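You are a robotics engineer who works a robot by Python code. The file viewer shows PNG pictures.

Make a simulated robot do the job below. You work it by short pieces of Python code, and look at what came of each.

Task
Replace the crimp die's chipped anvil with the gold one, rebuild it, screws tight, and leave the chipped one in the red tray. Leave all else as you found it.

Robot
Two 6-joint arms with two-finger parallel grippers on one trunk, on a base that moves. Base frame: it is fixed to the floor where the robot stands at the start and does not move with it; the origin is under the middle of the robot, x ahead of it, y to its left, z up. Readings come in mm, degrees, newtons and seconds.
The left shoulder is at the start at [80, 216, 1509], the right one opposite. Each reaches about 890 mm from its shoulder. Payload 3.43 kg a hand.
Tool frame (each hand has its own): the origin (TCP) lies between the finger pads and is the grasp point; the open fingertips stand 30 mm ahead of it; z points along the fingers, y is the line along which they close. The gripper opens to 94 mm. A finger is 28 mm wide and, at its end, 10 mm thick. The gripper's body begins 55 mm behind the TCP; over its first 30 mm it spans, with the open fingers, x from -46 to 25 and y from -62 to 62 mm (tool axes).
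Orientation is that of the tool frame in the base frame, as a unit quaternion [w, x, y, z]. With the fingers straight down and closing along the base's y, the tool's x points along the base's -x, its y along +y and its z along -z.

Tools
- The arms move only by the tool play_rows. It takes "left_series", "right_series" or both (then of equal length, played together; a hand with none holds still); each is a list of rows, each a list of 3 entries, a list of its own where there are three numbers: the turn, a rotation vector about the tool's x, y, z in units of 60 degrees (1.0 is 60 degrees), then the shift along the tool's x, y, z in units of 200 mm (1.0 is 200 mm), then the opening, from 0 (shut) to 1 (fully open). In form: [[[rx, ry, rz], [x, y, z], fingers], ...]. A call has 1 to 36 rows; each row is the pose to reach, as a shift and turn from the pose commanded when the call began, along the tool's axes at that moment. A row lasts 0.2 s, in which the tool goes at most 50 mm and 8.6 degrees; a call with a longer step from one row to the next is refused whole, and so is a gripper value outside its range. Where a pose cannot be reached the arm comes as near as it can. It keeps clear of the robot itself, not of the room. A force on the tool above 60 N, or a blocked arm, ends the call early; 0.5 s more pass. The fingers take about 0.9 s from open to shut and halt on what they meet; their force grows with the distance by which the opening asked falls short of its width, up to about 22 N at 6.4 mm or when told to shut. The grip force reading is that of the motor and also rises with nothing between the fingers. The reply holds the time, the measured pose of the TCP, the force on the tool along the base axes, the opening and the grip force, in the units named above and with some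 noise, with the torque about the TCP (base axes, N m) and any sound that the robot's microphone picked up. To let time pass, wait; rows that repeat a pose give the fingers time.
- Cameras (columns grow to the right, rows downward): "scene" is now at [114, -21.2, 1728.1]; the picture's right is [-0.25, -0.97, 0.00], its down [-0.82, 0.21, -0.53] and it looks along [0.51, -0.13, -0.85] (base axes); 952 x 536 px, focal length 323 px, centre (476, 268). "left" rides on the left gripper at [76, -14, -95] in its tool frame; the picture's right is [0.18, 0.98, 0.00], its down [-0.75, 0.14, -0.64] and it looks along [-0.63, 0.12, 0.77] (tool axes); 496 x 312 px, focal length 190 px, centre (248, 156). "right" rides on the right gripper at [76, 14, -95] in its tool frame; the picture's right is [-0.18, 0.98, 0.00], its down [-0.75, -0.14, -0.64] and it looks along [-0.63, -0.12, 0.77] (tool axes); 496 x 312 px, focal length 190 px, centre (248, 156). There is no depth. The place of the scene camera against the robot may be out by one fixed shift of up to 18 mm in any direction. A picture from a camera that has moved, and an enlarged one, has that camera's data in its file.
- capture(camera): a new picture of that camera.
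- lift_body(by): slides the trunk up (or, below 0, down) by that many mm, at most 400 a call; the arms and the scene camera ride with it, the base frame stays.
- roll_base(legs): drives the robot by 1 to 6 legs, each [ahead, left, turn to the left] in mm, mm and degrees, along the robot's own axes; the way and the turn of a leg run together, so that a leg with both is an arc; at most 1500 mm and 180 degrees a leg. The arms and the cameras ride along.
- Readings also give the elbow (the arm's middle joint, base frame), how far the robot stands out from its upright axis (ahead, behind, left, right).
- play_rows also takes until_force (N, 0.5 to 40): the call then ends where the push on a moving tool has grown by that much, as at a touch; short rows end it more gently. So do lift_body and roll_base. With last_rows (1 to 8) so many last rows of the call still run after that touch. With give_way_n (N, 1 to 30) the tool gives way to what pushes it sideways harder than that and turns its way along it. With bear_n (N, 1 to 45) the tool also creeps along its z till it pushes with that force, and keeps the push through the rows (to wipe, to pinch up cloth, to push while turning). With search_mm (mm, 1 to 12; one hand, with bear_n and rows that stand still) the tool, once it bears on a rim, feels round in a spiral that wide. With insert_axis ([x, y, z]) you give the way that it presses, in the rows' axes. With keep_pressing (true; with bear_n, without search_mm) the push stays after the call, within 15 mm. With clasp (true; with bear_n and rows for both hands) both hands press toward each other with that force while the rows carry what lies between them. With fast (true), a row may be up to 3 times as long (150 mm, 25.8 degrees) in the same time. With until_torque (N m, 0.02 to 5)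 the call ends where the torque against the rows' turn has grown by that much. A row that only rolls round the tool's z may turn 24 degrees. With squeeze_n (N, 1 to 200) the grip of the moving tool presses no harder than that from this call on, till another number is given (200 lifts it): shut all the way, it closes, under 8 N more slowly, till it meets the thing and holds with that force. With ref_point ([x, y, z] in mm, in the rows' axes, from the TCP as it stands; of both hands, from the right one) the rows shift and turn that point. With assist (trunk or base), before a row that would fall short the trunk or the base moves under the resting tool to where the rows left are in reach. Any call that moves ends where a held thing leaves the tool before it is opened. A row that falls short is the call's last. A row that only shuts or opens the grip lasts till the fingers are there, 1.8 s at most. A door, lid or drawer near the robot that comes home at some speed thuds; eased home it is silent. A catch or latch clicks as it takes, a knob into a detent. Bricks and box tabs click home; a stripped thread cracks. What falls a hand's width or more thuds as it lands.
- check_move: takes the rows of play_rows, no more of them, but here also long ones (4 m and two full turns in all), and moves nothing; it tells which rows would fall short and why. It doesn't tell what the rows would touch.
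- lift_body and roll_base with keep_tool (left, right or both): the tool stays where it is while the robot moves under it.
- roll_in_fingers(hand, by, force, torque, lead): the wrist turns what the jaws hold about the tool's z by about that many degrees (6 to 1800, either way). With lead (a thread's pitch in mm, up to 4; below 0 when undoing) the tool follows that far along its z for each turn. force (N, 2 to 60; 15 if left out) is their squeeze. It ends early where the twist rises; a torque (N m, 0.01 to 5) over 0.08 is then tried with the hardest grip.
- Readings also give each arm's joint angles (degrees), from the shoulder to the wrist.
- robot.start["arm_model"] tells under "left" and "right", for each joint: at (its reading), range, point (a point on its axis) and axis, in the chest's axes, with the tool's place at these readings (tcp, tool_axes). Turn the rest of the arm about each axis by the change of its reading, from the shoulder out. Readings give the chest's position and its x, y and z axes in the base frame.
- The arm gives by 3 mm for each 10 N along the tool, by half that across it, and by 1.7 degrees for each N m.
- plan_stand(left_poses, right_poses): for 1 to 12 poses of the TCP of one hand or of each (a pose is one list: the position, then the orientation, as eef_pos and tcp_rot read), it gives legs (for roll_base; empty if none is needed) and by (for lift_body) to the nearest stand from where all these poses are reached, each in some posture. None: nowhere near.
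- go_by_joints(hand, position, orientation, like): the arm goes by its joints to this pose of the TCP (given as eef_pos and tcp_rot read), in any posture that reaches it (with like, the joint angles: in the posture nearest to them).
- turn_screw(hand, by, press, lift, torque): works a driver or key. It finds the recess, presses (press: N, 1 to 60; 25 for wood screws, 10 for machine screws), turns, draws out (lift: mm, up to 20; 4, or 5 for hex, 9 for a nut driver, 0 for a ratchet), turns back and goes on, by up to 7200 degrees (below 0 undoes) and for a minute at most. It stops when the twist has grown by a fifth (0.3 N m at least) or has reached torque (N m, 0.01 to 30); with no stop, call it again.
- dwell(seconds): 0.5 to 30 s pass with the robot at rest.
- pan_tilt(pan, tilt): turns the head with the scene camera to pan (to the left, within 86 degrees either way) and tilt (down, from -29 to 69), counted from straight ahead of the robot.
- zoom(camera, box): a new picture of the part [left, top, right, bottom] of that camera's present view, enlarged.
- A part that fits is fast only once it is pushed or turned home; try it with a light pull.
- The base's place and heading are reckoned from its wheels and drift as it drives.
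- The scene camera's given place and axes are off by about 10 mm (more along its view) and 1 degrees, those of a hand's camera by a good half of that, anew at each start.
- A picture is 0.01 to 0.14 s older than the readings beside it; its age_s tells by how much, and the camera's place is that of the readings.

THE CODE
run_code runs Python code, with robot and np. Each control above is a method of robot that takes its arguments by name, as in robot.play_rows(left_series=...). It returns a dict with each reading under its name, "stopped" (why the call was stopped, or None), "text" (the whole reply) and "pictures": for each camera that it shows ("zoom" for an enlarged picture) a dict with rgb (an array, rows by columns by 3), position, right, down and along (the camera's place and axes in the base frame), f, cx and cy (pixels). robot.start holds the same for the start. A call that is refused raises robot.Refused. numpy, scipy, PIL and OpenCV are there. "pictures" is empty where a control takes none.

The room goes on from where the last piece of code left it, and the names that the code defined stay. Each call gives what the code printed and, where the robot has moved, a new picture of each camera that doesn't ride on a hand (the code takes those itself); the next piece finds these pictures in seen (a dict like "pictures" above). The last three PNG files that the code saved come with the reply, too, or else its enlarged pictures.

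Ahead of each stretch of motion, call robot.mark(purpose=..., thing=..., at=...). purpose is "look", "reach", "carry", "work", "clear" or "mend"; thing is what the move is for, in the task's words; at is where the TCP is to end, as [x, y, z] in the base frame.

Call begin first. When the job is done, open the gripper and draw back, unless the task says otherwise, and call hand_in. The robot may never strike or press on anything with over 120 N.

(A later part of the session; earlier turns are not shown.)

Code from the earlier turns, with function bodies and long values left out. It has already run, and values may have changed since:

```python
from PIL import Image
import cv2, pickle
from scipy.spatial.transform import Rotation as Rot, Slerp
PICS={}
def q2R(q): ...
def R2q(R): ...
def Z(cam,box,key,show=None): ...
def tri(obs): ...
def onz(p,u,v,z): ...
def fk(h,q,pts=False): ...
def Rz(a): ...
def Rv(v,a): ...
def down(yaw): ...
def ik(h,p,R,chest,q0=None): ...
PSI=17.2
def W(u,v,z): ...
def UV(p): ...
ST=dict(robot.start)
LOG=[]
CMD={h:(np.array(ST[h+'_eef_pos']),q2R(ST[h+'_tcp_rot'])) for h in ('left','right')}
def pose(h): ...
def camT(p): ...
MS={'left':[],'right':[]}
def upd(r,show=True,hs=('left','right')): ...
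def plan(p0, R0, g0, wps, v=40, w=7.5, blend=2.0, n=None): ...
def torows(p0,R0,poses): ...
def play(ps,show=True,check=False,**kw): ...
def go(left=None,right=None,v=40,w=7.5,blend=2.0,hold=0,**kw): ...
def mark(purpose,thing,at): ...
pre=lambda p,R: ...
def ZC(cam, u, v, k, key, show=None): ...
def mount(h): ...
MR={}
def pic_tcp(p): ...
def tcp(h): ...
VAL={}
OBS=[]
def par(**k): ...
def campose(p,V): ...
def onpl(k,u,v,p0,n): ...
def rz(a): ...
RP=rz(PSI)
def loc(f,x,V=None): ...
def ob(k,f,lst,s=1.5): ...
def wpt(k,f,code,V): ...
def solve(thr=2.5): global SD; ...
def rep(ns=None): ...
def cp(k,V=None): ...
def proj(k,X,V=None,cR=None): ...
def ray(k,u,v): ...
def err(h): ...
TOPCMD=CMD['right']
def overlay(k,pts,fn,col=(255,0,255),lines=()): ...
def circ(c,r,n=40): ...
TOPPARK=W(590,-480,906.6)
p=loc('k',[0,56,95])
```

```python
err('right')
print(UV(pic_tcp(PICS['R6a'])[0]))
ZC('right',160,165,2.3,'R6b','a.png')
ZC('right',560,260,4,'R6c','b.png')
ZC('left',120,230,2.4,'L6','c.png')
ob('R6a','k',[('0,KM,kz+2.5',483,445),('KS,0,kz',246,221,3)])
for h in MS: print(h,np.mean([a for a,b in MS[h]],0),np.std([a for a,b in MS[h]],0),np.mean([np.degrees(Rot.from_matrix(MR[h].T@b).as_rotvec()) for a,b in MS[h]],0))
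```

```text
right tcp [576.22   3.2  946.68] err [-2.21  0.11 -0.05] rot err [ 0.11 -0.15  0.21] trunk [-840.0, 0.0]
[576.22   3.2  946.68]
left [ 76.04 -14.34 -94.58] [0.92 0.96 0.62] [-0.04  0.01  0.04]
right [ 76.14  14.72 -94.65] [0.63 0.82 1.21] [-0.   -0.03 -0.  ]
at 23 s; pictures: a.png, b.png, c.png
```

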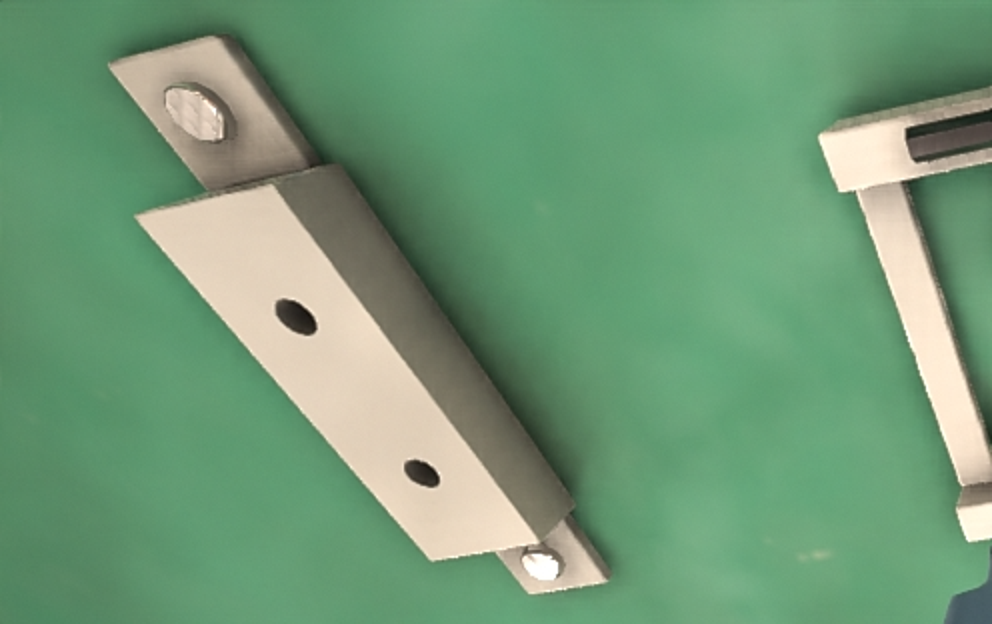

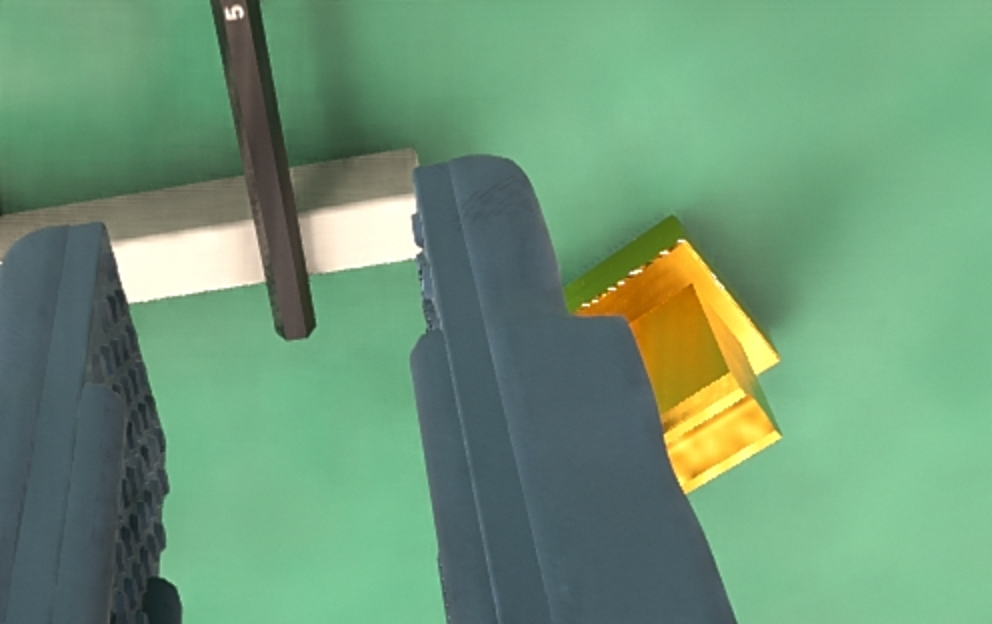

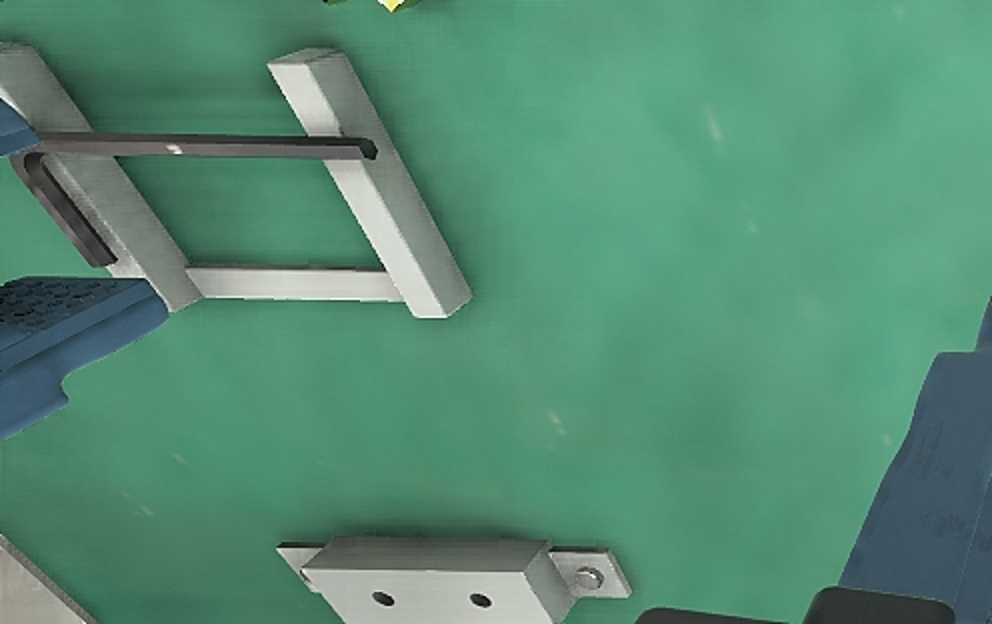

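```python
ob('R6b','b',[('bA,-bB,bH',134,216),('-bA,-bB,bH',273,184),('-bA,-bB,0',341,164),('-bA,bB,0',576,503),('-bA,bB,bH',537,544),('bA,bB,bH',430,561),('0,-bS,bH',296,317),('0,bS,bH',421,473)])
ob('R6c','k',[('0,KM,kz+2.5',234,12),('0,KL,kz+2.5',297,339,2)])
ob('R6c','g',[('-gA,-gB,gH',684,240),('-gA,gB,gH',781,361),('-pA,pC,pT',782,436),('-gA,-gB,0',674,213),('-pA,-pB,gH',692,283)],2.5)
ob('R6c','tool',[('FX,-14-FO,FZ',104,222),('FX,14+FO,FZ',414,167)],2.5)
ob('L6',tcp('right'),[('-FX,-14-FO,FZ',147,280)],2.5)
ob('L6','k',[('0,KM,kz+2.5',176,150)])
ob('L6','b',[('0,bS,bH',481,601),('0,-bS,bH',384,599),('-bA,bB,bH',524,573)])
solve(3);rep()
```

```text
rms 1.4345856293972532
  off L0die -RA,-RB,RZ [ 0.73 -4.64]
  off L0key 0,KM,kz+2.5 [ 4.89 -0.48]
  off L1blk -bA,bB,bH [-0.64  5.38]
  off L1blk -bA,bB,0 [2.61 5.58]
  off S1key gA,gB,gH [1.5  5.12]
  off S0gold -gA,gB,gH [-1.99 -6.56]
  off S0gold pA,pC,pT [ 2.84 -4.9 ]
  off R0f1 -FX,-47-FO,FZ [-0.88 -7.86]
  off R2b TA,TB,TZ [-0.02 -4.53]
  off R2b -TA,TB,TZ [-2.11 -5.  ]
  off R2b BA,BB,BH [ 0.27 -4.55]
  off R3a 0,-PB,PZ [5.12 0.48]
  off L6 -FX,-14-FO,FZ [-15.8   -2.79]
  off L6 0,KM,kz+2.5 [-14.15  -3.28]
  off L6 0,bS,bH [-7.68  0.17]
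  off L6 0,-bS,bH [-8.69  0.02]
  off L6 -bA,bB,bH [-9.07  0.52]
scenetx=9.69±1.80, scenerx=0.21±0.09, scenety=7.31±1.59, scenery=-0.19±0.11, scenetz=-33.68±6.78, scenerz=-0.51±0.04, lefttx=-4.20±0.40, leftrx=0.03±0.06, leftty=1.91±0.50, leftry=0.58±0.12, lefttz=-3.40±0.87, leftrz=-0.49±0.04, righttx=-4.10±0.20, rightrx=-0.88±0.08, rightty=-2.07±0.51, rightry=0.09±0.05, righttz=-6.44±0.75, rightrz=0.23±0.04, ox=3.21±0.23, oy=-2.41±0.31, oth=-0.55±0.05, TZ0=850.80±0.80, du=631.43±0.13, dv=-249.66±0.15, dth=-0.73±0.05, BA=44.99±0.10, BB=84.45±0.11, BH=24.56±0.28, TA=16.11±0.09, TB=75.97±0.11, TZ=92.60±0.25, TT=16.02±0.35, PB=60.04±0.14, PZ=102.00±0.32, RA=18.87±0.13, RB=41.80±0.12, RZ=34.00±0.28, SB=28.94±0.23, EB=97.06±0.19, EZ=10.52±0.43, KZ=121.24±0.59, FX=13.50±0.12, FO=0.95±0.12, FZ=30.19±0.69, ku=578.40±0.29, kv=-53.96±0.36, kth=-0.14±0.27, kz=16.24±0.24, KL=92.61±0.41, KS=32.49±0.40, KM=45.37±0.35, bu=743.51±0.29, bv=-30.70±0.24, bth=-1.02±0.13, bA=14.95±0.09, bB=39.98±0.09, bH=17.31±0.19, bS=18.01±0.12, gu=528.84±0.14, gv=59.75±0.17, gth=31.22±0.21, gA=14.73±0.08, gB=13.65±0.11, gH=7.16±0.26, pA=11.95±0.06, pB=6.75±0.16, pH=29.30±0.35, pT=31.43±0.27, pC=5.44±0.12, scenek=0.00±0.01, scenef=0.03±0.01, leftk=-0.00±0.00, leftf=-0.02±0.00, rightk=-0.00±0.00, rightf=-0.00±0.00
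at 23 s; pictures: none, as the robot has not moved
```

```python
def nrm(k,u,v):
    p=PICS[k];s=1 if p['cam']=='scene' else 2;return np.array([(u/s-p['cx'])/p['f'],(v/s-p['cy'])/p['f']])*1000
for k,u,v in [('L1key',327,236),('L6',176,150),('L1blk',559,359),('L6',481,601),('S1die',178,356),('S2die',234,444),('S3die',234,399),('S5die',197,356)]:
    p=PICS[k];print(k,UV(p['position']),np.round(p['along'],4).tolist(),np.round(p['right'],4).tolist(),nrm(k,u,v),p['f'],p['cx'],p['cy'],p['age_s'])
ZC('scene',456,340,9,'S6die','c.png');p=PICS['S6die'];print(UV(p['position']),np.round(p['along'],4).tolist(),np.round(p['right'],4).tolist())
ZC('left',100,178,4.5,'L6key','a.png');p=PICS['L6key'];print(UV(p['position']),np.round(p['along'],4).tolist(),np.round(p['right'],4).tolist())
for l in LOG: print(l['time_s'],l['robot x, y, heading'],l['chest position'],l['chest axes'][2],UV(l['left_eef_pos']))
```

```text
L1key [ 500.99  252.55 1098.2 ] [0.6134, 0.1876, -0.7672] [-0.2954, 0.9553, -0.0026] [-1113.49  -397.92] 845.9 1105.4 454.6 0.044
L6 [ 501.75  253.99 1097.2 ] [0.6128, 0.1887, -0.7673] [-0.2961, 0.9551, -0.0017] [-1113.02  -394.02] 454.8 594.2 254.2 0.03
L1blk [ 500.99  252.55 1098.2 ] [0.6134, 0.1876, -0.7672] [-0.2954, 0.9553, -0.0026] [-778.52   99.68] 1138.7 1166.0 66.0 0.044
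L6 [ 501.75  253.99 1097.2 ] [0.6128, 0.1887, -0.7673] [-0.2961, 0.9551, -0.0017] [-777.7  101.8] 454.8 594.2 254.2 0.03
S1die [ 344.47 -225.34 1728.  ] [0.5244, 0.0462, -0.8502] [0.0875, -0.9962, -0.0001] [-158.88  253.2 ] 2887.8 636.8 -375.2 0.047
S2die [ 343.25 -224.54 1728.2 ] [0.5252, 0.046, -0.8497] [0.0875, -0.9962, 0.0001] [-158.04  252.75] 2887.8 690.4 -285.9 0.049
S3die [ 343.13 -224.61 1728.2 ] [0.5253, 0.0461, -0.8497] [0.0875, -0.9962, 0.0001] [-158.04  252.61] 2887.8 690.4 -330.5 0.034
S5die [ 344.09 -225.22 1728.  ] [0.5246, 0.0462, -0.8501] [0.0876, -0.9962, -0.0001] [-158.49  253.2 ] 2887.8 654.7 -375.2 0.049
[ 343.22 -224.64 1728.2 ] [0.5252, 0.0461, -0.8497] [0.0875, -0.9962, 0.0]
[ 501.75  253.99 1097.2 ] [0.6128, 0.1887, -0.7673] [-0.2961, 0.9551, -0.0017]
0.0 [2.1, -2.4, 0.1] [0.1, -0.3, 1508.8] [0.0003, 0.0, 1.0] [ 633.7    78.31 1084.5 ]
2.5 [2.1, -2.4, 0.1] [-0.0, -0.2, 1508.8] [0.0002, 0.0001, 1.0] [ 483.06  318.08 1003.  ]
5.7 [281.6, -131.9, 19.3] [281.0, -129.7, 1507.9] [0.0009, -0.0001, 1.0] [ 579.72  253.61 1004.  ]
8.2 [281.5, -131.8, 19.3] [279.3, -130.1, 1508.0] [0.0001, 0.0002, 1.0] [ 577.68  253.1  1003.6 ]
9.7 [281.5, -131.8, 19.3] [279.4, -130.2, 1508.0] [0.0001, 0.0001, 1.0] [ 577.68  253.1  1003.7 ]
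11.5 [281.5, -131.8, 19.3] [279.2, -130.2, 1508.0] [0.0, 0.0001, 1.0] [ 577.55  253.03 1003.7 ]
13.8 [281.5, -131.8, 19.3] [279.8, -130.1, 1508.0] [0.0005, 0.0002, 1.0] [ 577.96  253.01 1003.6 ]
16.5 [281.5, -131.8, 19.3] [279.8, -130.4, 1508.0] [0.0005, -0.0001, 1.0] [ 577.9   252.82 1003.7 ]
18.3 [281.6, -131.8, 19.3] [280.6, -132.0, 1508.2] [0.0007, -0.0001, 1.0] [ 579.2   252.94 1003.7 ]
19.0 [281.5, -131.8, 19.3] [280.5, -131.0, 1507.9] [0.0, 0.0001, 1.0] [ 577.77  253.38 1003.5 ]
22.7 [281.5, -131.8, 19.3] [280.6, -131.1, 1507.8] [0.0001, 0.0001, 1.0] [ 577.83  253.26 1003.6 ]
at 23 s; pictures: c.png, a.png
```

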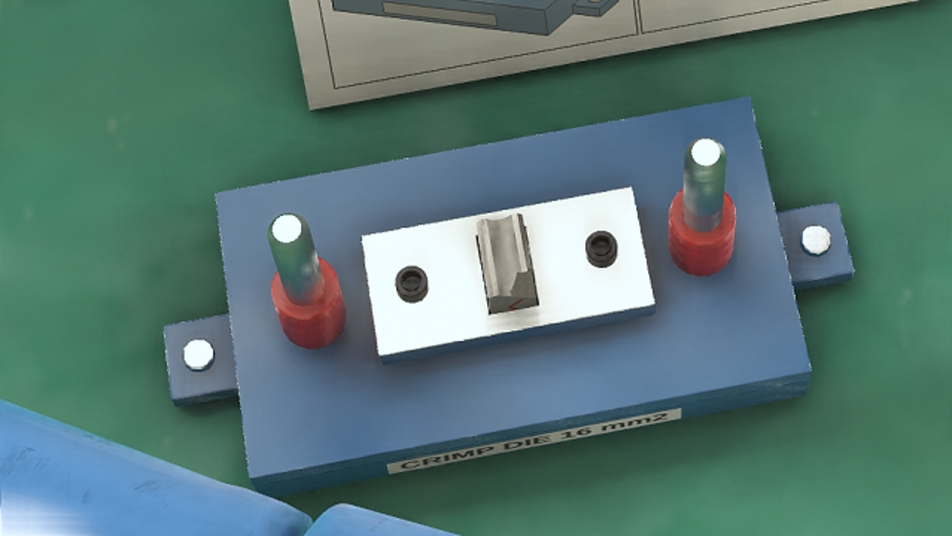

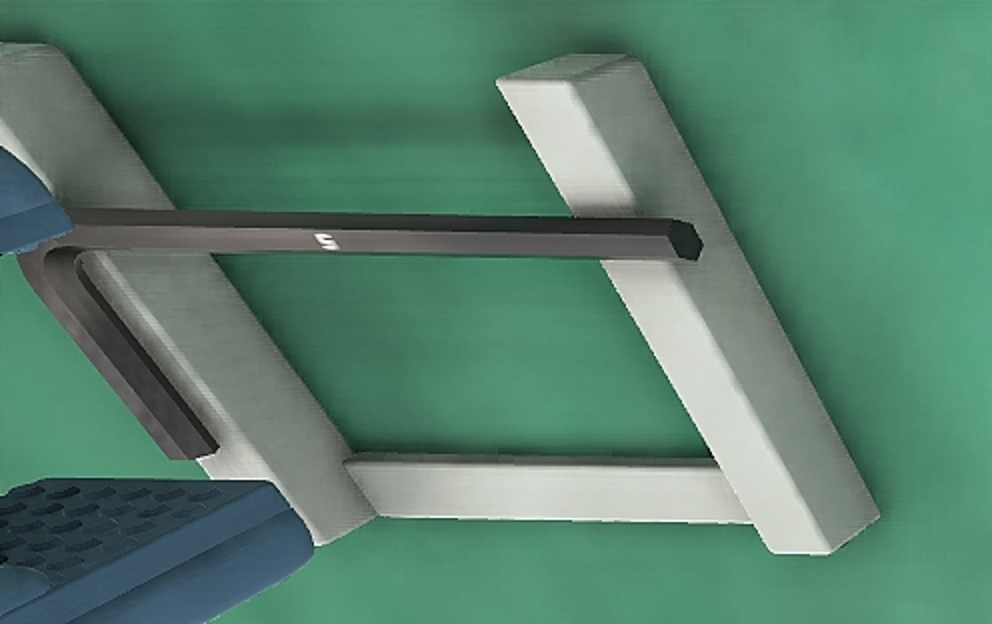

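```python
def setT(p,l):
    h=p['cam']
    if h=='scene': return
    P,R=np.array(l[h+'_eef_pos']),q2R(l[h+'_tcp_rot']);t,M=mount(h)
    p['tcp']=(P,R);p['T']=(P+R@t,R@M)
SM={'0':0,'1':2,'2':3,'3':5,'4':6,'5':8,'6':10}
for k,p in PICS.items():
    if k!='tmp': setT(p,LOG[9 if k=='R5a' else SM[k[1]]])
_Z=Z
def Z(cam,box,key,show=None):
    p=_Z(cam,box,key,show);setT(p,ST);p['hands']={h:pose(h) for h in('left','right')};return p
def tcp(h): return pose(h)
OBS[:]=[o for o in OBS if not isinstance(o[1],tuple)]
ob('L6key',tcp('right'),[('-FX,-14-FO,FZ',272,483)],3)
solve(3);rep()
TOP0=(np.array(LOG[5]['right_eef_pos']),q2R(LOG[5]['right_tcp_rot']))
err('right')
```

```text
rms 0.9186716148065497
  off L0die -BA,BB,0 [ 4.78 -1.85]
  off L6 0,KM,kz+2.5 [6.62 3.32]
  off L6 0,-bS,bH [4.8  0.89]
  off L6key -FX,-14-FO,FZ [4.52 9.59]
scenetx=9.36±1.56, scenerx=-0.02±0.08, scenety=2.79±1.41, scenery=-0.18±0.10, scenetz=-10.59±5.06, scenerz=-0.76±0.04, lefttx=-4.77±0.35, leftrx=0.07±0.06, leftty=2.23±0.50, leftry=0.73±0.11, lefttz=-4.39±0.81, leftrz=-0.41±0.04, righttx=-5.15±0.18, rightrx=-0.70±0.07, rightty=-1.91±0.51, rightry=0.36±0.05, righttz=-8.93±0.74, rightrz=0.12±0.04, ox=4.41±0.21, oy=-2.84±0.29, oth=-0.65±0.04, TZ0=849.99±0.79, du=632.20±0.12, dv=-250.53±0.13, dth=-0.52±0.05, BA=44.75±0.09, BB=84.61±0.10, BH=25.42±0.27, TA=16.13±0.09, TB=76.31±0.10, TZ=93.74±0.24, TT=15.78±0.32, PB=60.08±0.14, PZ=103.44±0.32, RA=18.85±0.12, RB=42.10±0.11, RZ=35.01±0.26, SB=29.13±0.22, EB=97.36±0.18, EZ=11.38±0.40, KZ=121.64±0.50, FX=13.70±0.12, FO=1.09±0.10, FZ=30.27±0.70, ku=578.92±0.27, kv=-54.84±0.34, kth=-0.22±0.24, kz=15.95±0.25, KL=93.22±0.39, KS=32.95±0.38, KM=45.44±0.34, bu=744.99±0.26, bv=-30.63±0.22, bth=-0.63±0.11, bA=14.96±0.08, bB=40.18±0.08, bH=17.60±0.17, bS=18.11±0.10, gu=529.35±0.13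, gv=59.32±0.15, gth=31.08±0.20, gA=14.96±0.07, gB=13.79±0.10, gH=6.97±0.26, pA=12.10±0.06, pB=6.78±0.15, pH=29.22±0.36, pT=31.41±0.29, pC=5.56±0.12, scenek=-0.01±0.00, scenef=0.00±0.01, leftk=-0.01±0.00, leftf=-0.02±0.00, rightk=0.00±0.00, rightf=0.01±0.00
  right tcp [576.41   2.46 947.5 ] err [-2.02 -0.62  0.77] rot err [ 0.14 -0.19  0.29] trunk [-840.0, 0.0]
at 23 s; pictures: none, as the robot has not moved
```

```python
def sync(h): CMD[h]=tcp(h)
sync('right')
KEYP=loc('k',[0,57,34.5]);KEYR=down(PSI+90-0.4)
mark('reach','hex key',KEYP)
r=go(right=[(KEYP,KEYR,0.2)],v=16)
err('right')
ZC('right',500,200,2.2,'R7a','a.png')
e=tcp('right')[0]-KEYP
if np.abs(e).max()<2:
    r=go(right=[(None,None,0)],blend=0)
    KEY0=err('right')
    ZC('right',500,200,2.2,'R8a','b.png')
    ZC('left',100,178,4.5,'L8key','c.png')
```

```text
t 24.2 stopped: None {"right joints allow a turn about the tool's z of": [200.0, -140.0]}
  right uv [579.82   1.3  881.8 ] F [ 0.07 -0.13  0.2 ] M [ 0.01 -0.01 -0.01] w 19.0 gf 0.1 q [-56.0, 27.7, 0.0, 47.4, 0.0, -75.2, -31.2]
  right tcp [579.82   1.3  881.8 ] err [ 0.68 -0.86 -2.69] rot err [-0.16  0.02 -0.29] trunk [-840.0, 0.0]
at 24 s; pictures: scene, a.png
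```

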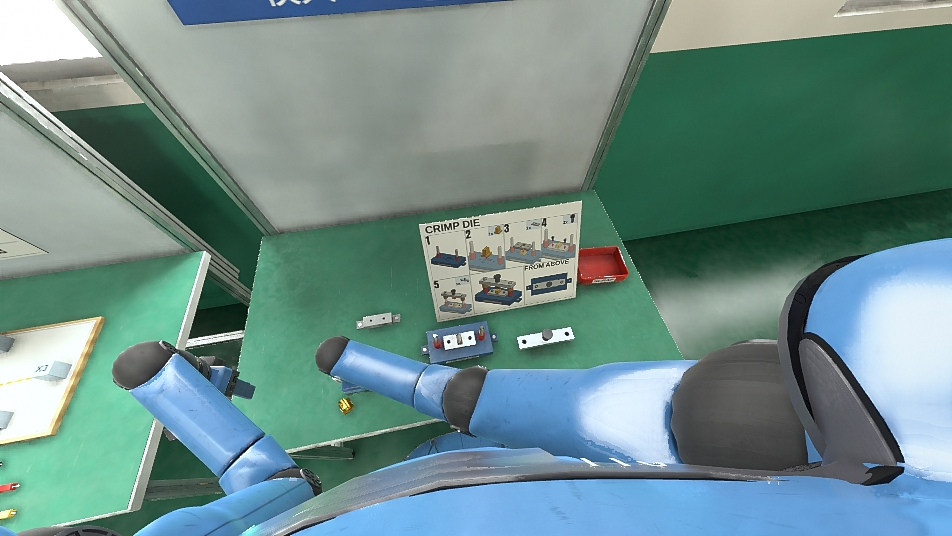

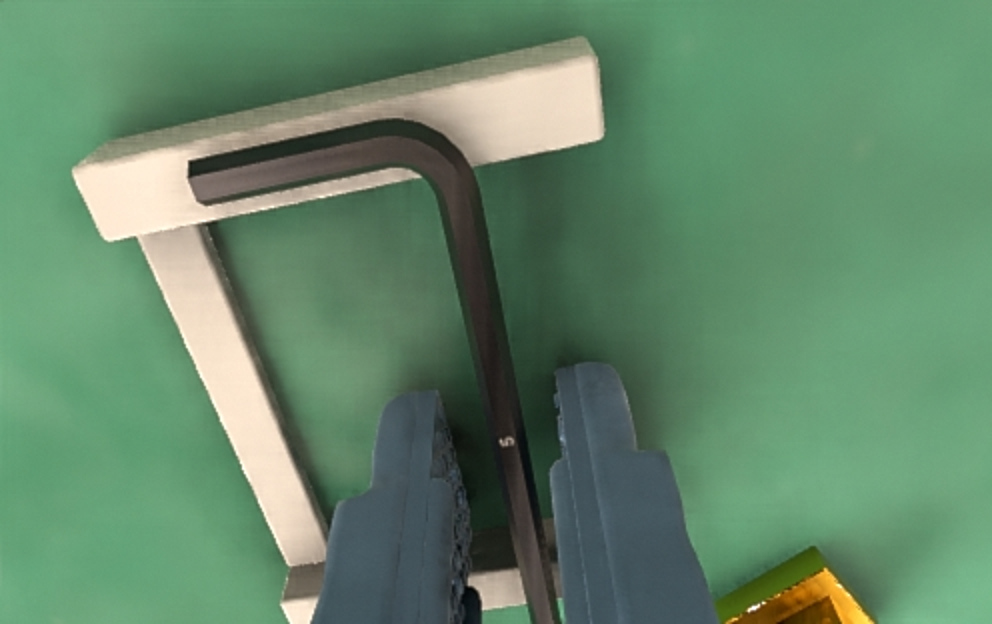

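```python
ob('R7a','k',[('0,KM,kz+2.5',507,441),('KS,0,kz',194,183,3)])
solve(3.5);rep('TZ0 ku kv kth kz du dv')
sync('right')
KEYP=loc('k',[0,56.5,33])
r=go(right=[(KEYP,None,0)],blend=0)
KEY0=err('right')
ZC('right',500,200,2.2,'R8a','b.png')
ZC('left',100,178,4.5,'L8key','c.png')
```

```text
rms 0.9494245821598045
  off L6 0,KM,kz+2.5 [6.69 3.09]
  off R7a 0,KM,kz+2.5 [-1.09  5.33]
TZ0=849.92±0.78, ku=578.83±0.26, kv=-55.26±0.32, kth=-0.28±0.23, kz=15.85±0.25, du=632.18±0.12, dv=-250.55±0.13
t 25.0 stopped: None {"right joints allow a turn about the tool's z of": [200.0, -140.0]}
  right uv [579.32   2.08 884.2 ] F [-0.2   0.38 -0.4 ] M [-0.   -0.01 -0.02] w 4.8 gf 22.0 q [-56.1, 27.3, 0.0, 48.3, 0.0, -75.7, -31.1]
  right tcp [579.32   2.08 884.2 ] err [0.22 0.84 1.28] rot err [-0.  0.  0.] trunk [-840.0, 0.0]
at 25 s; pictures: scene, b.png, c.png
```

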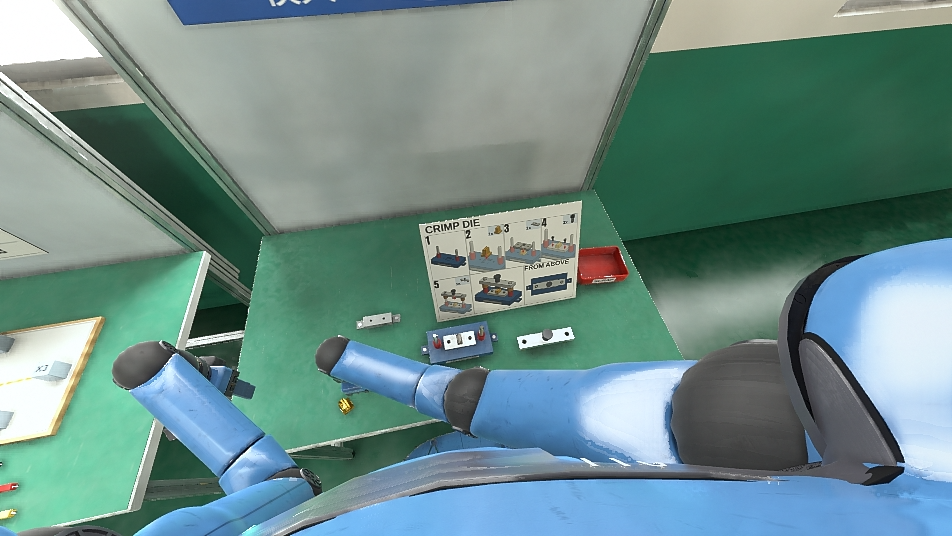

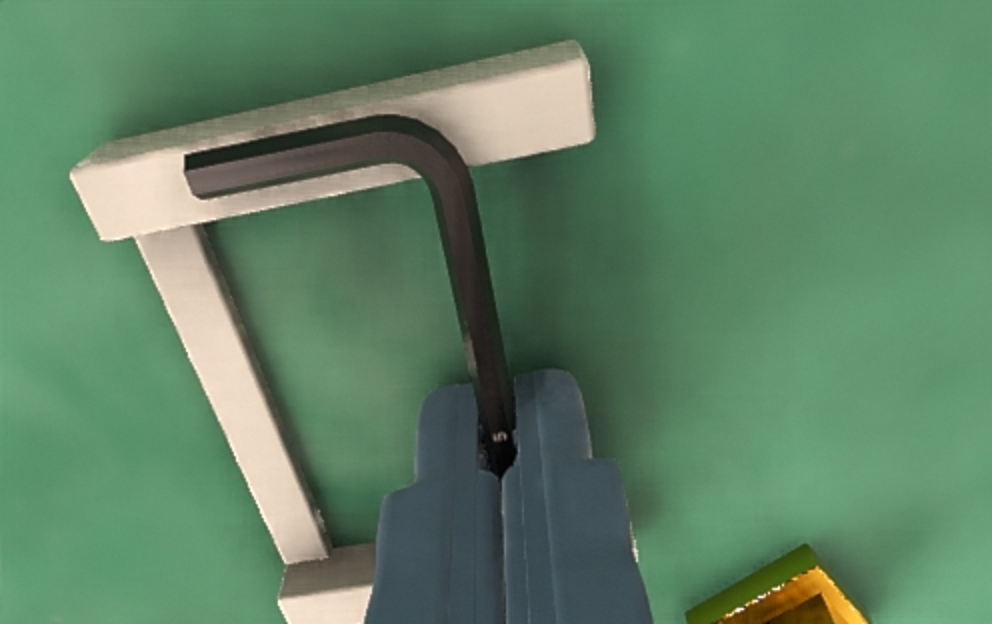

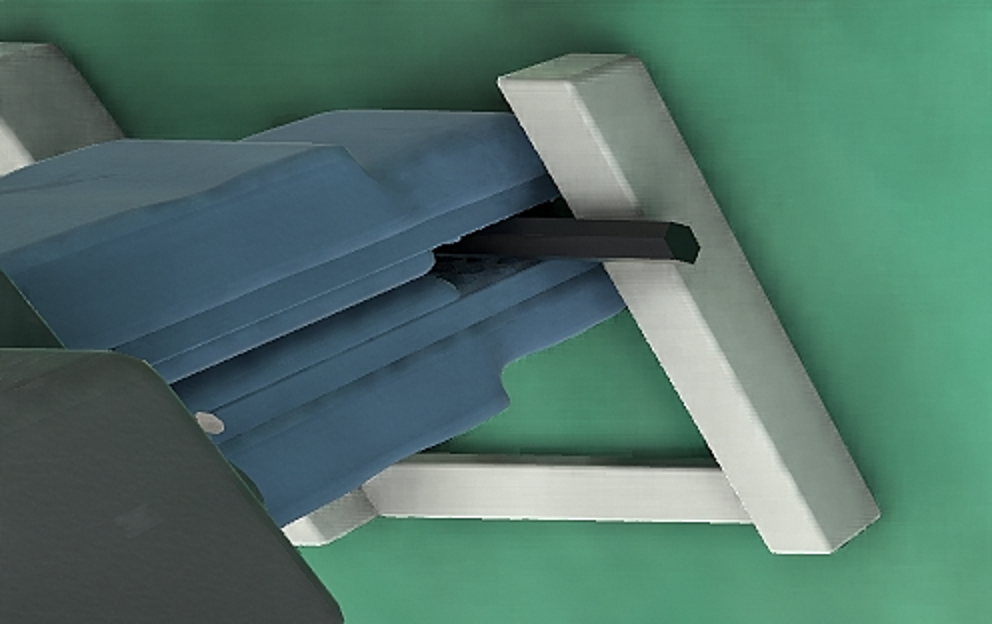

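```python
sync('right');sync('left')
def inv(T): return (-T[1].T@T[0],T[1].T)
def mul(A,Bb): return (A[0]+A[1]@Bb[0],A[1]@Bb[1])
KEYW=(loc('k',[0.2,-0.3,VAL['kz']]),RP@rz(VAL['kth']))
K_R=mul(inv(KEY0),KEYW);print(K_R)
AZ=15
Rk=RP@rz(AZ)@Rv([1,0,0],45)@rz(180)
HK=(W(590,-5,1010),Rk);print(RP.T@Rk)
HR=mul(HK,inv(K_R))
L_K=(np.array([0.5,2.,0]),np.c_[[1,0,0],[0,0,-1],[0,1,0]].astype(float))
HL=mul(HK,L_K)
def chest(): return (np.array(ST['chest position']),np.array(ST['chest axes']).T)
print(ik('right',*HR,chest(),[-50,20,0,70,0,-70,100]),ik('left',*HL,chest(),ST['left_joint angles']))
def yawtilt(f): return RP@Rv(rz(AZ)@[1,0,0],45*f)@RP.T@rz((AZ-180)*f)@KEY0[1]
p1=KEY0[0]+[0,0,50]
wr=[(p1,None,None,22)]+[(p1+(HR[0]-p1)*np.array([f,f,f**0.5]),yawtilt(f),None) for f in(.25,.5,.75)]+[(*HR,None)]
pl=HL[0]-HL[1][:,2]*62
wl=[(CMD['left'][0]+(pl-CMD['left'][0])*0.1,Slerp([0,1],Rot.from_matrix([CMD['left'][1],HL[1]]))(0.4).as_matrix(),None,2.5),(pl,HL[1],0.3)]
mark('carry','hex key',HR[0])
r=go(right=wr,left=wl,w=8.2,check=True)
if r:
    err('right');err('left')
    Z('left',None,'L9','a.png');ZC('right',500,200,2.2,'R9a','b.png');ZC('left',500,160,3,'L9a','c.png')
```

```text
(array([57.59, -0.4 , 18.59]), array([[-0.01, -1.  ,  0.  ],
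       [-1.  ,  0.01,  0.  ],
       [-0.  , -0.  , -1.  ]]))
[[-0.97  0.18  0.18]
 [-0.26 -0.68 -0.68]
 [ 0.   -0.71  0.71]]
(array([-32.44,   6.1 ,   0.  ,  86.12,  43.12, -77.87, 106.03]), 4.461412050613046e-12) (array([  24.05,  -12.07,    0.  ,  110.1 ,   45.53, -103.55,   -2.16]), 4.0733781694930663e-13)
26 rows: left hand would fall short: row 15, 16, 17, 18, 19, 20, 21, 22, 23, 24, 25, 26 (row 15: joint 5 at its end (1 is at the shoulder); short by 3.0 mm and 2.0 degrees; no clear posture reaches the last pose from here; it does with the base -100.0 mm ahead and 0.0 to the left; with assist the robot looks for a place from which the rows are in reach)
at 25 s; pictures: scene
```

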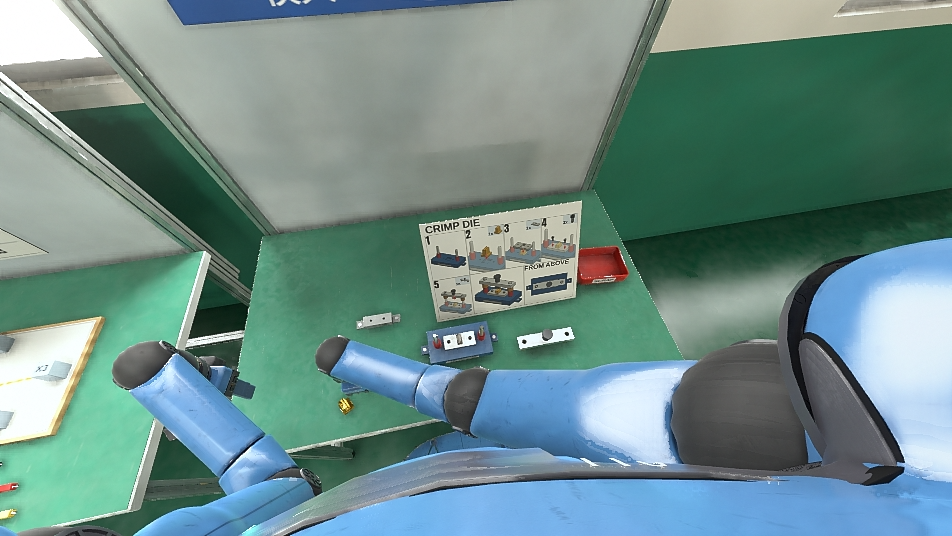

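```python
AZ=35;TI=40
Rk=RP@rz(AZ)@Rv([1,0,0],TI)@rz(180)
HK=(W(610,-10,995),Rk)
HR=mul(HK,inv(K_R));HL=mul(HK,L_K)
pl=HL[0]-HL[1][:,2]*62
print(UV(HR[0]),ik('right',*HR,chest(),[-50,20,0,70,0,-70,100]),ik('left',*HL,chest(),ST['left_joint angles']),ik('left',pl,HL[1],chest(),ST['left_joint angles']))
def yawtilt(f): return RP@Rv(rz(AZ)@[1,0,0],TI*f)@RP.T@rz((AZ-180)*f)@KEY0[1]
wr=[(p1,None,None,22)]+[(p1+(HR[0]-p1)*np.array([f,f,f**0.5]),yawtilt(f),None) for f in(.25,.5,.75)]+[(*HR,None)]
wl=[(pl,HL[1],0.3)]
mark('carry','hex key',HR[0])
r=go(right=wr,left=wl,w=8.2,check=True,hold=1)
if r:
    err('right');err('left')
    Z('left',None,'L9','a.png');ZC('right',500,200,2.2,'R9a','b.png');ZC('left',500,160,3,'L9a','c.png')
```

```text
[642.11 -55.88 972.06] (array([-30.51,  20.34,   0.  ,  66.9 ,  40.14, -89.41,  86.81]), 1.4032135922087145e-13) (array([ 23.89, -17.64,   0.  , 109.64,  49.48, -84.41,   7.35]), 3.0317086227128865e-13) (array([ 35.1 , -18.22,   0.  , 117.24,  50.53, -97.46,   5.53]), 3.6253038585876036e-13)
24 rows: left hand would fall short: row 20, 21, 22, 23, 24 (row 20: the arm would meet the robot's body; short by 5.0 mm and 1.0 degrees; the last pose is in reach with the trunk moved by -150.0 mm; with assist the robot looks for a place from which the rows are in reach)
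at 25 s; pictures: scene
```

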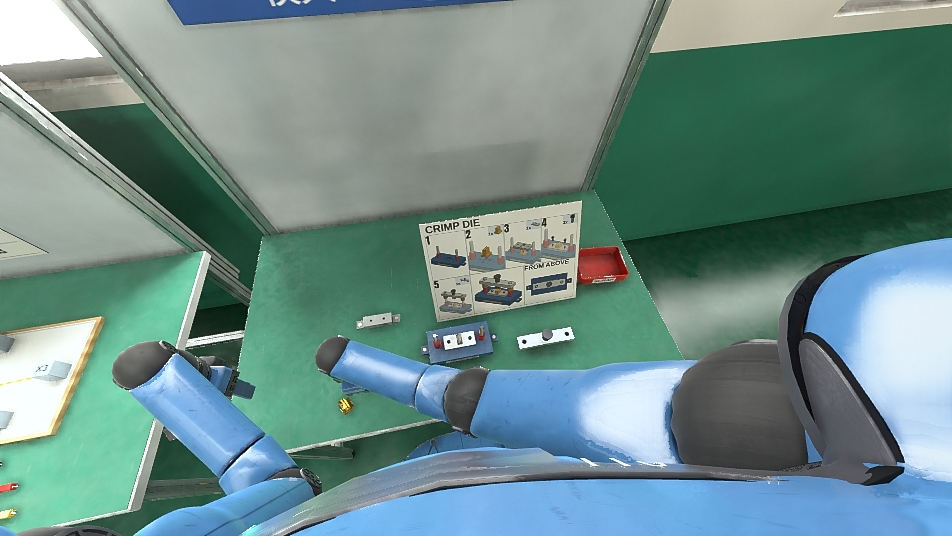

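```python
AZ=30;TI=40
Rk=RP@rz(AZ)@Rv([1,0,0],TI)@rz(180)
HK=(W(638,-10,995),Rk)
HR=mul(HK,inv(K_R));HL=mul(HK,L_K)
pl=HL[0]-HL[1][:,2]*58
print(UV(HR[0]),ik('right',*HR,chest(),[-50,20,0,70,0,-70,100]),ik('left',pl,HL[1],chest(),ST['left_joint angles']))
wr=[(p1,None,None,22)]+[(p1+(HR[0]-p1)*np.array([f,f,f**0.5]),yawtilt(f),None) for f in(.25,.5,.75)]+[(*HR,None)]
wl=[(pl,HL[1],0.3)]
mark('carry','hex key',HR[0])
r=go(right=wr,left=wl,w=8.2,check=True,hold=1)
if r:
    err('right');err('left')
    Z('left',None,'L9','a.png');ZC('right',500,200,2.2,'R9a','b.png');ZC('left',500,160,3,'L9a','c.png')
```

```text
[665.98 -58.51 972.06] (array([-28.73,  21.77,   0.  ,  64.72,  40.25, -86.76,  88.78]), 1.807051655144342e-13) (array([ 30.75, -11.75,   0.  , 111.48,  50.66, -98.4 ,   5.68]), 3.147921170804223e-13)
25 rows: every row is in reach
t 30.3 stopped: None {"left joints allow a turn about the tool's z of": [170.0, -160.0], "right joints allow a turn about the tool's z of": [80.0, -260.0]}
  left uv [ 615.35   26.83 1030.  ] F [-0.2   0.38 -0.1 ] M [ 0.01 -0.    0.  ] w 27.9 gf 0.0 q [30.4, -11.7, 0.0, 111.4, 50.5, -98.3, 6.0]
  right uv [666.71 -59.2  972.3 ] F [-0.03 -0.1  -1.2 ] M [ 0.01  0.02 -0.01] w 4.8 gf 21.6 q [-28.6, 21.9, 0.0, 64.2, 40.2, -86.7, 88.4]
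  right tcp [666.71 -59.2  972.3 ] err [ 0.73 -0.69  0.24] rot err [ 0.01 -0.05  0.23] trunk [-840.0, 0.0]
  left tcp [ 615.35   26.83 1030.  ] err [-0.76 -0.07 -1.  ] rot err [-0.12  0.17  0.06] trunk [-840.0, 0.0]
at 30 s; pictures: scene, a.png, b.png, c.png
```

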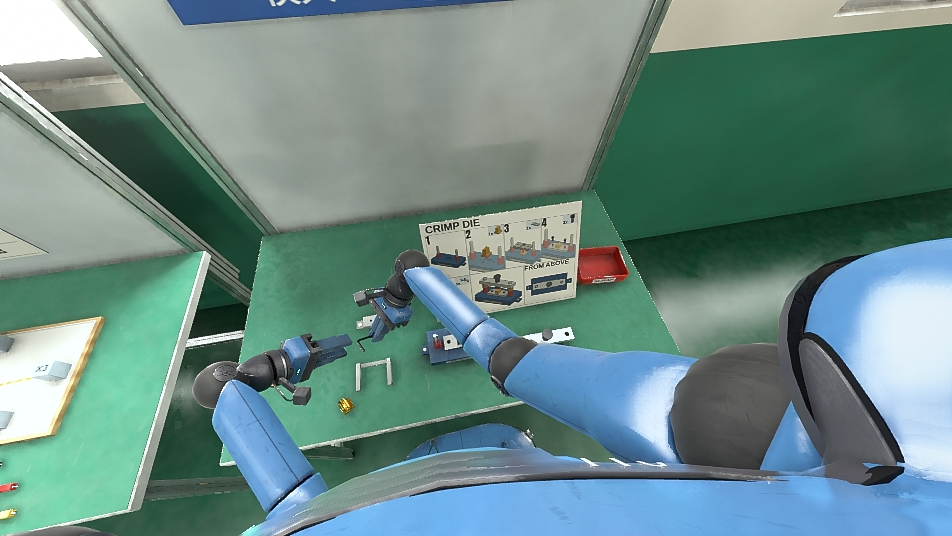

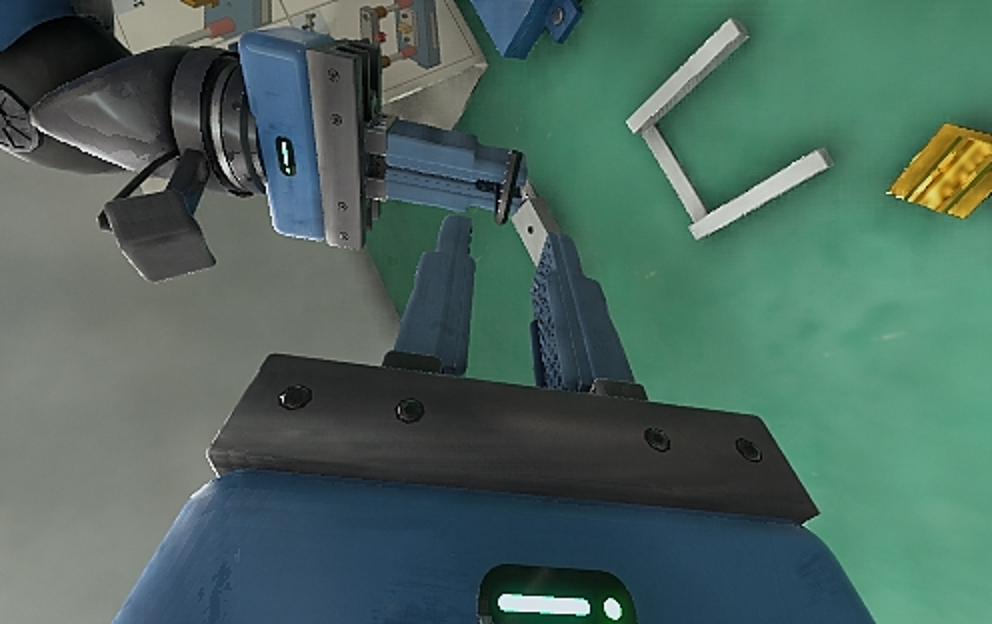

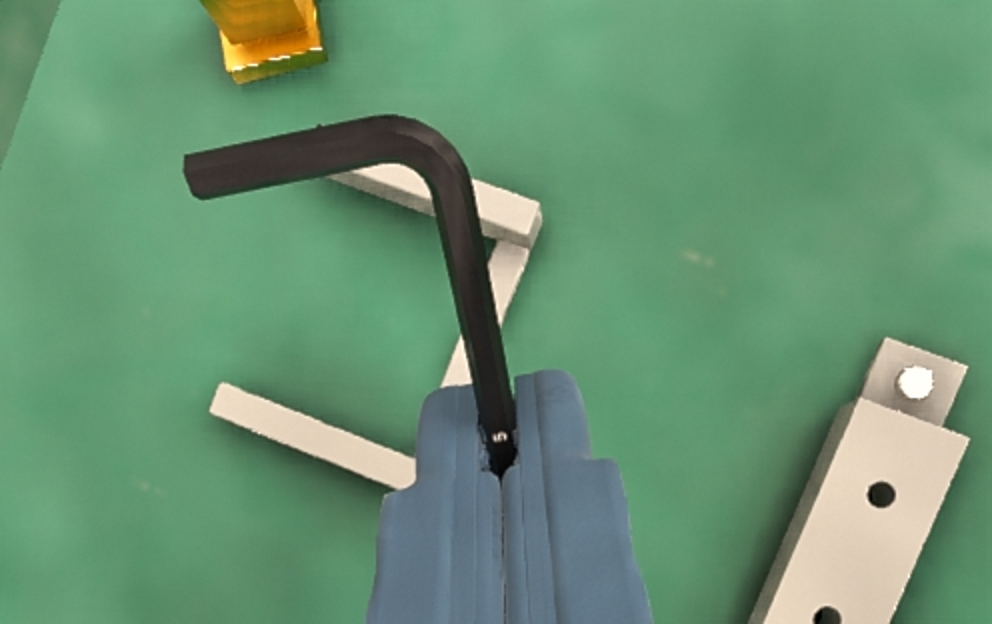

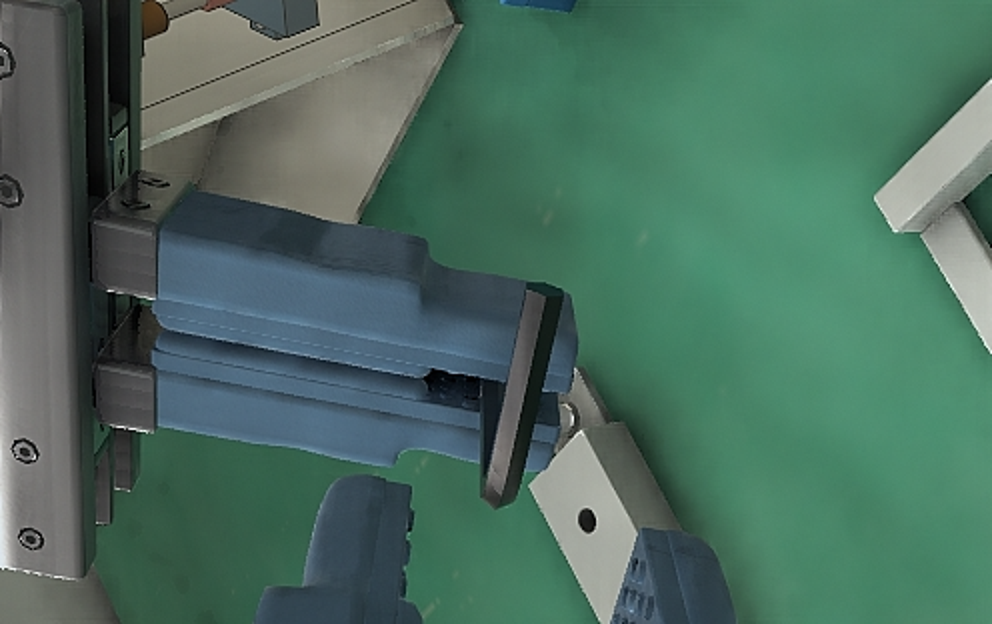

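```python
def keylines(T):
    KL,KS,rb=VAL['KL'],VAL['KS'],8.0;Ls=[]
    path=[(np.array([0,KL,0.]),np.array([1.,0,0]))]+[(np.array([rb-rb*np.cos(a),rb-rb*np.sin(a),0]),np.array([np.cos(a),np.sin(a),0])) for a in np.linspace(0,np.pi/2,7)]+[(np.array([KS,0,0]),np.array([0,1.,0]))]
    hx=lambda c,n,j:T[0]+T[1]@(c+2.887*(n*np.cos(j*np.pi/3)+np.array([0,0,1])*np.sin(j*np.pi/3)))
    for j in range(6): Ls.append([hx(c,n,j) for c,n in path])
    for c,n in(path[0],path[-1]): Ls.append([hx(c,n,j) for j in range(7)])
    return Ls
TK=mul(tcp('right'),K_R)
overlay('L9a',[loc('b',[a*VAL['bA'],-VAL['bB'],VAL['bH']]) for a in(1,-1)]+[loc('b',[0,-VAL['bS'],VAL['bH']])],'a.png',lines=keylines(TK))
ZC('left',915,170,5,'L9g','b.png');ZC('left',525,40,6,'L9d','c.png')
```

```text
at 30 s; pictures: a.png, b.png, c.png
```

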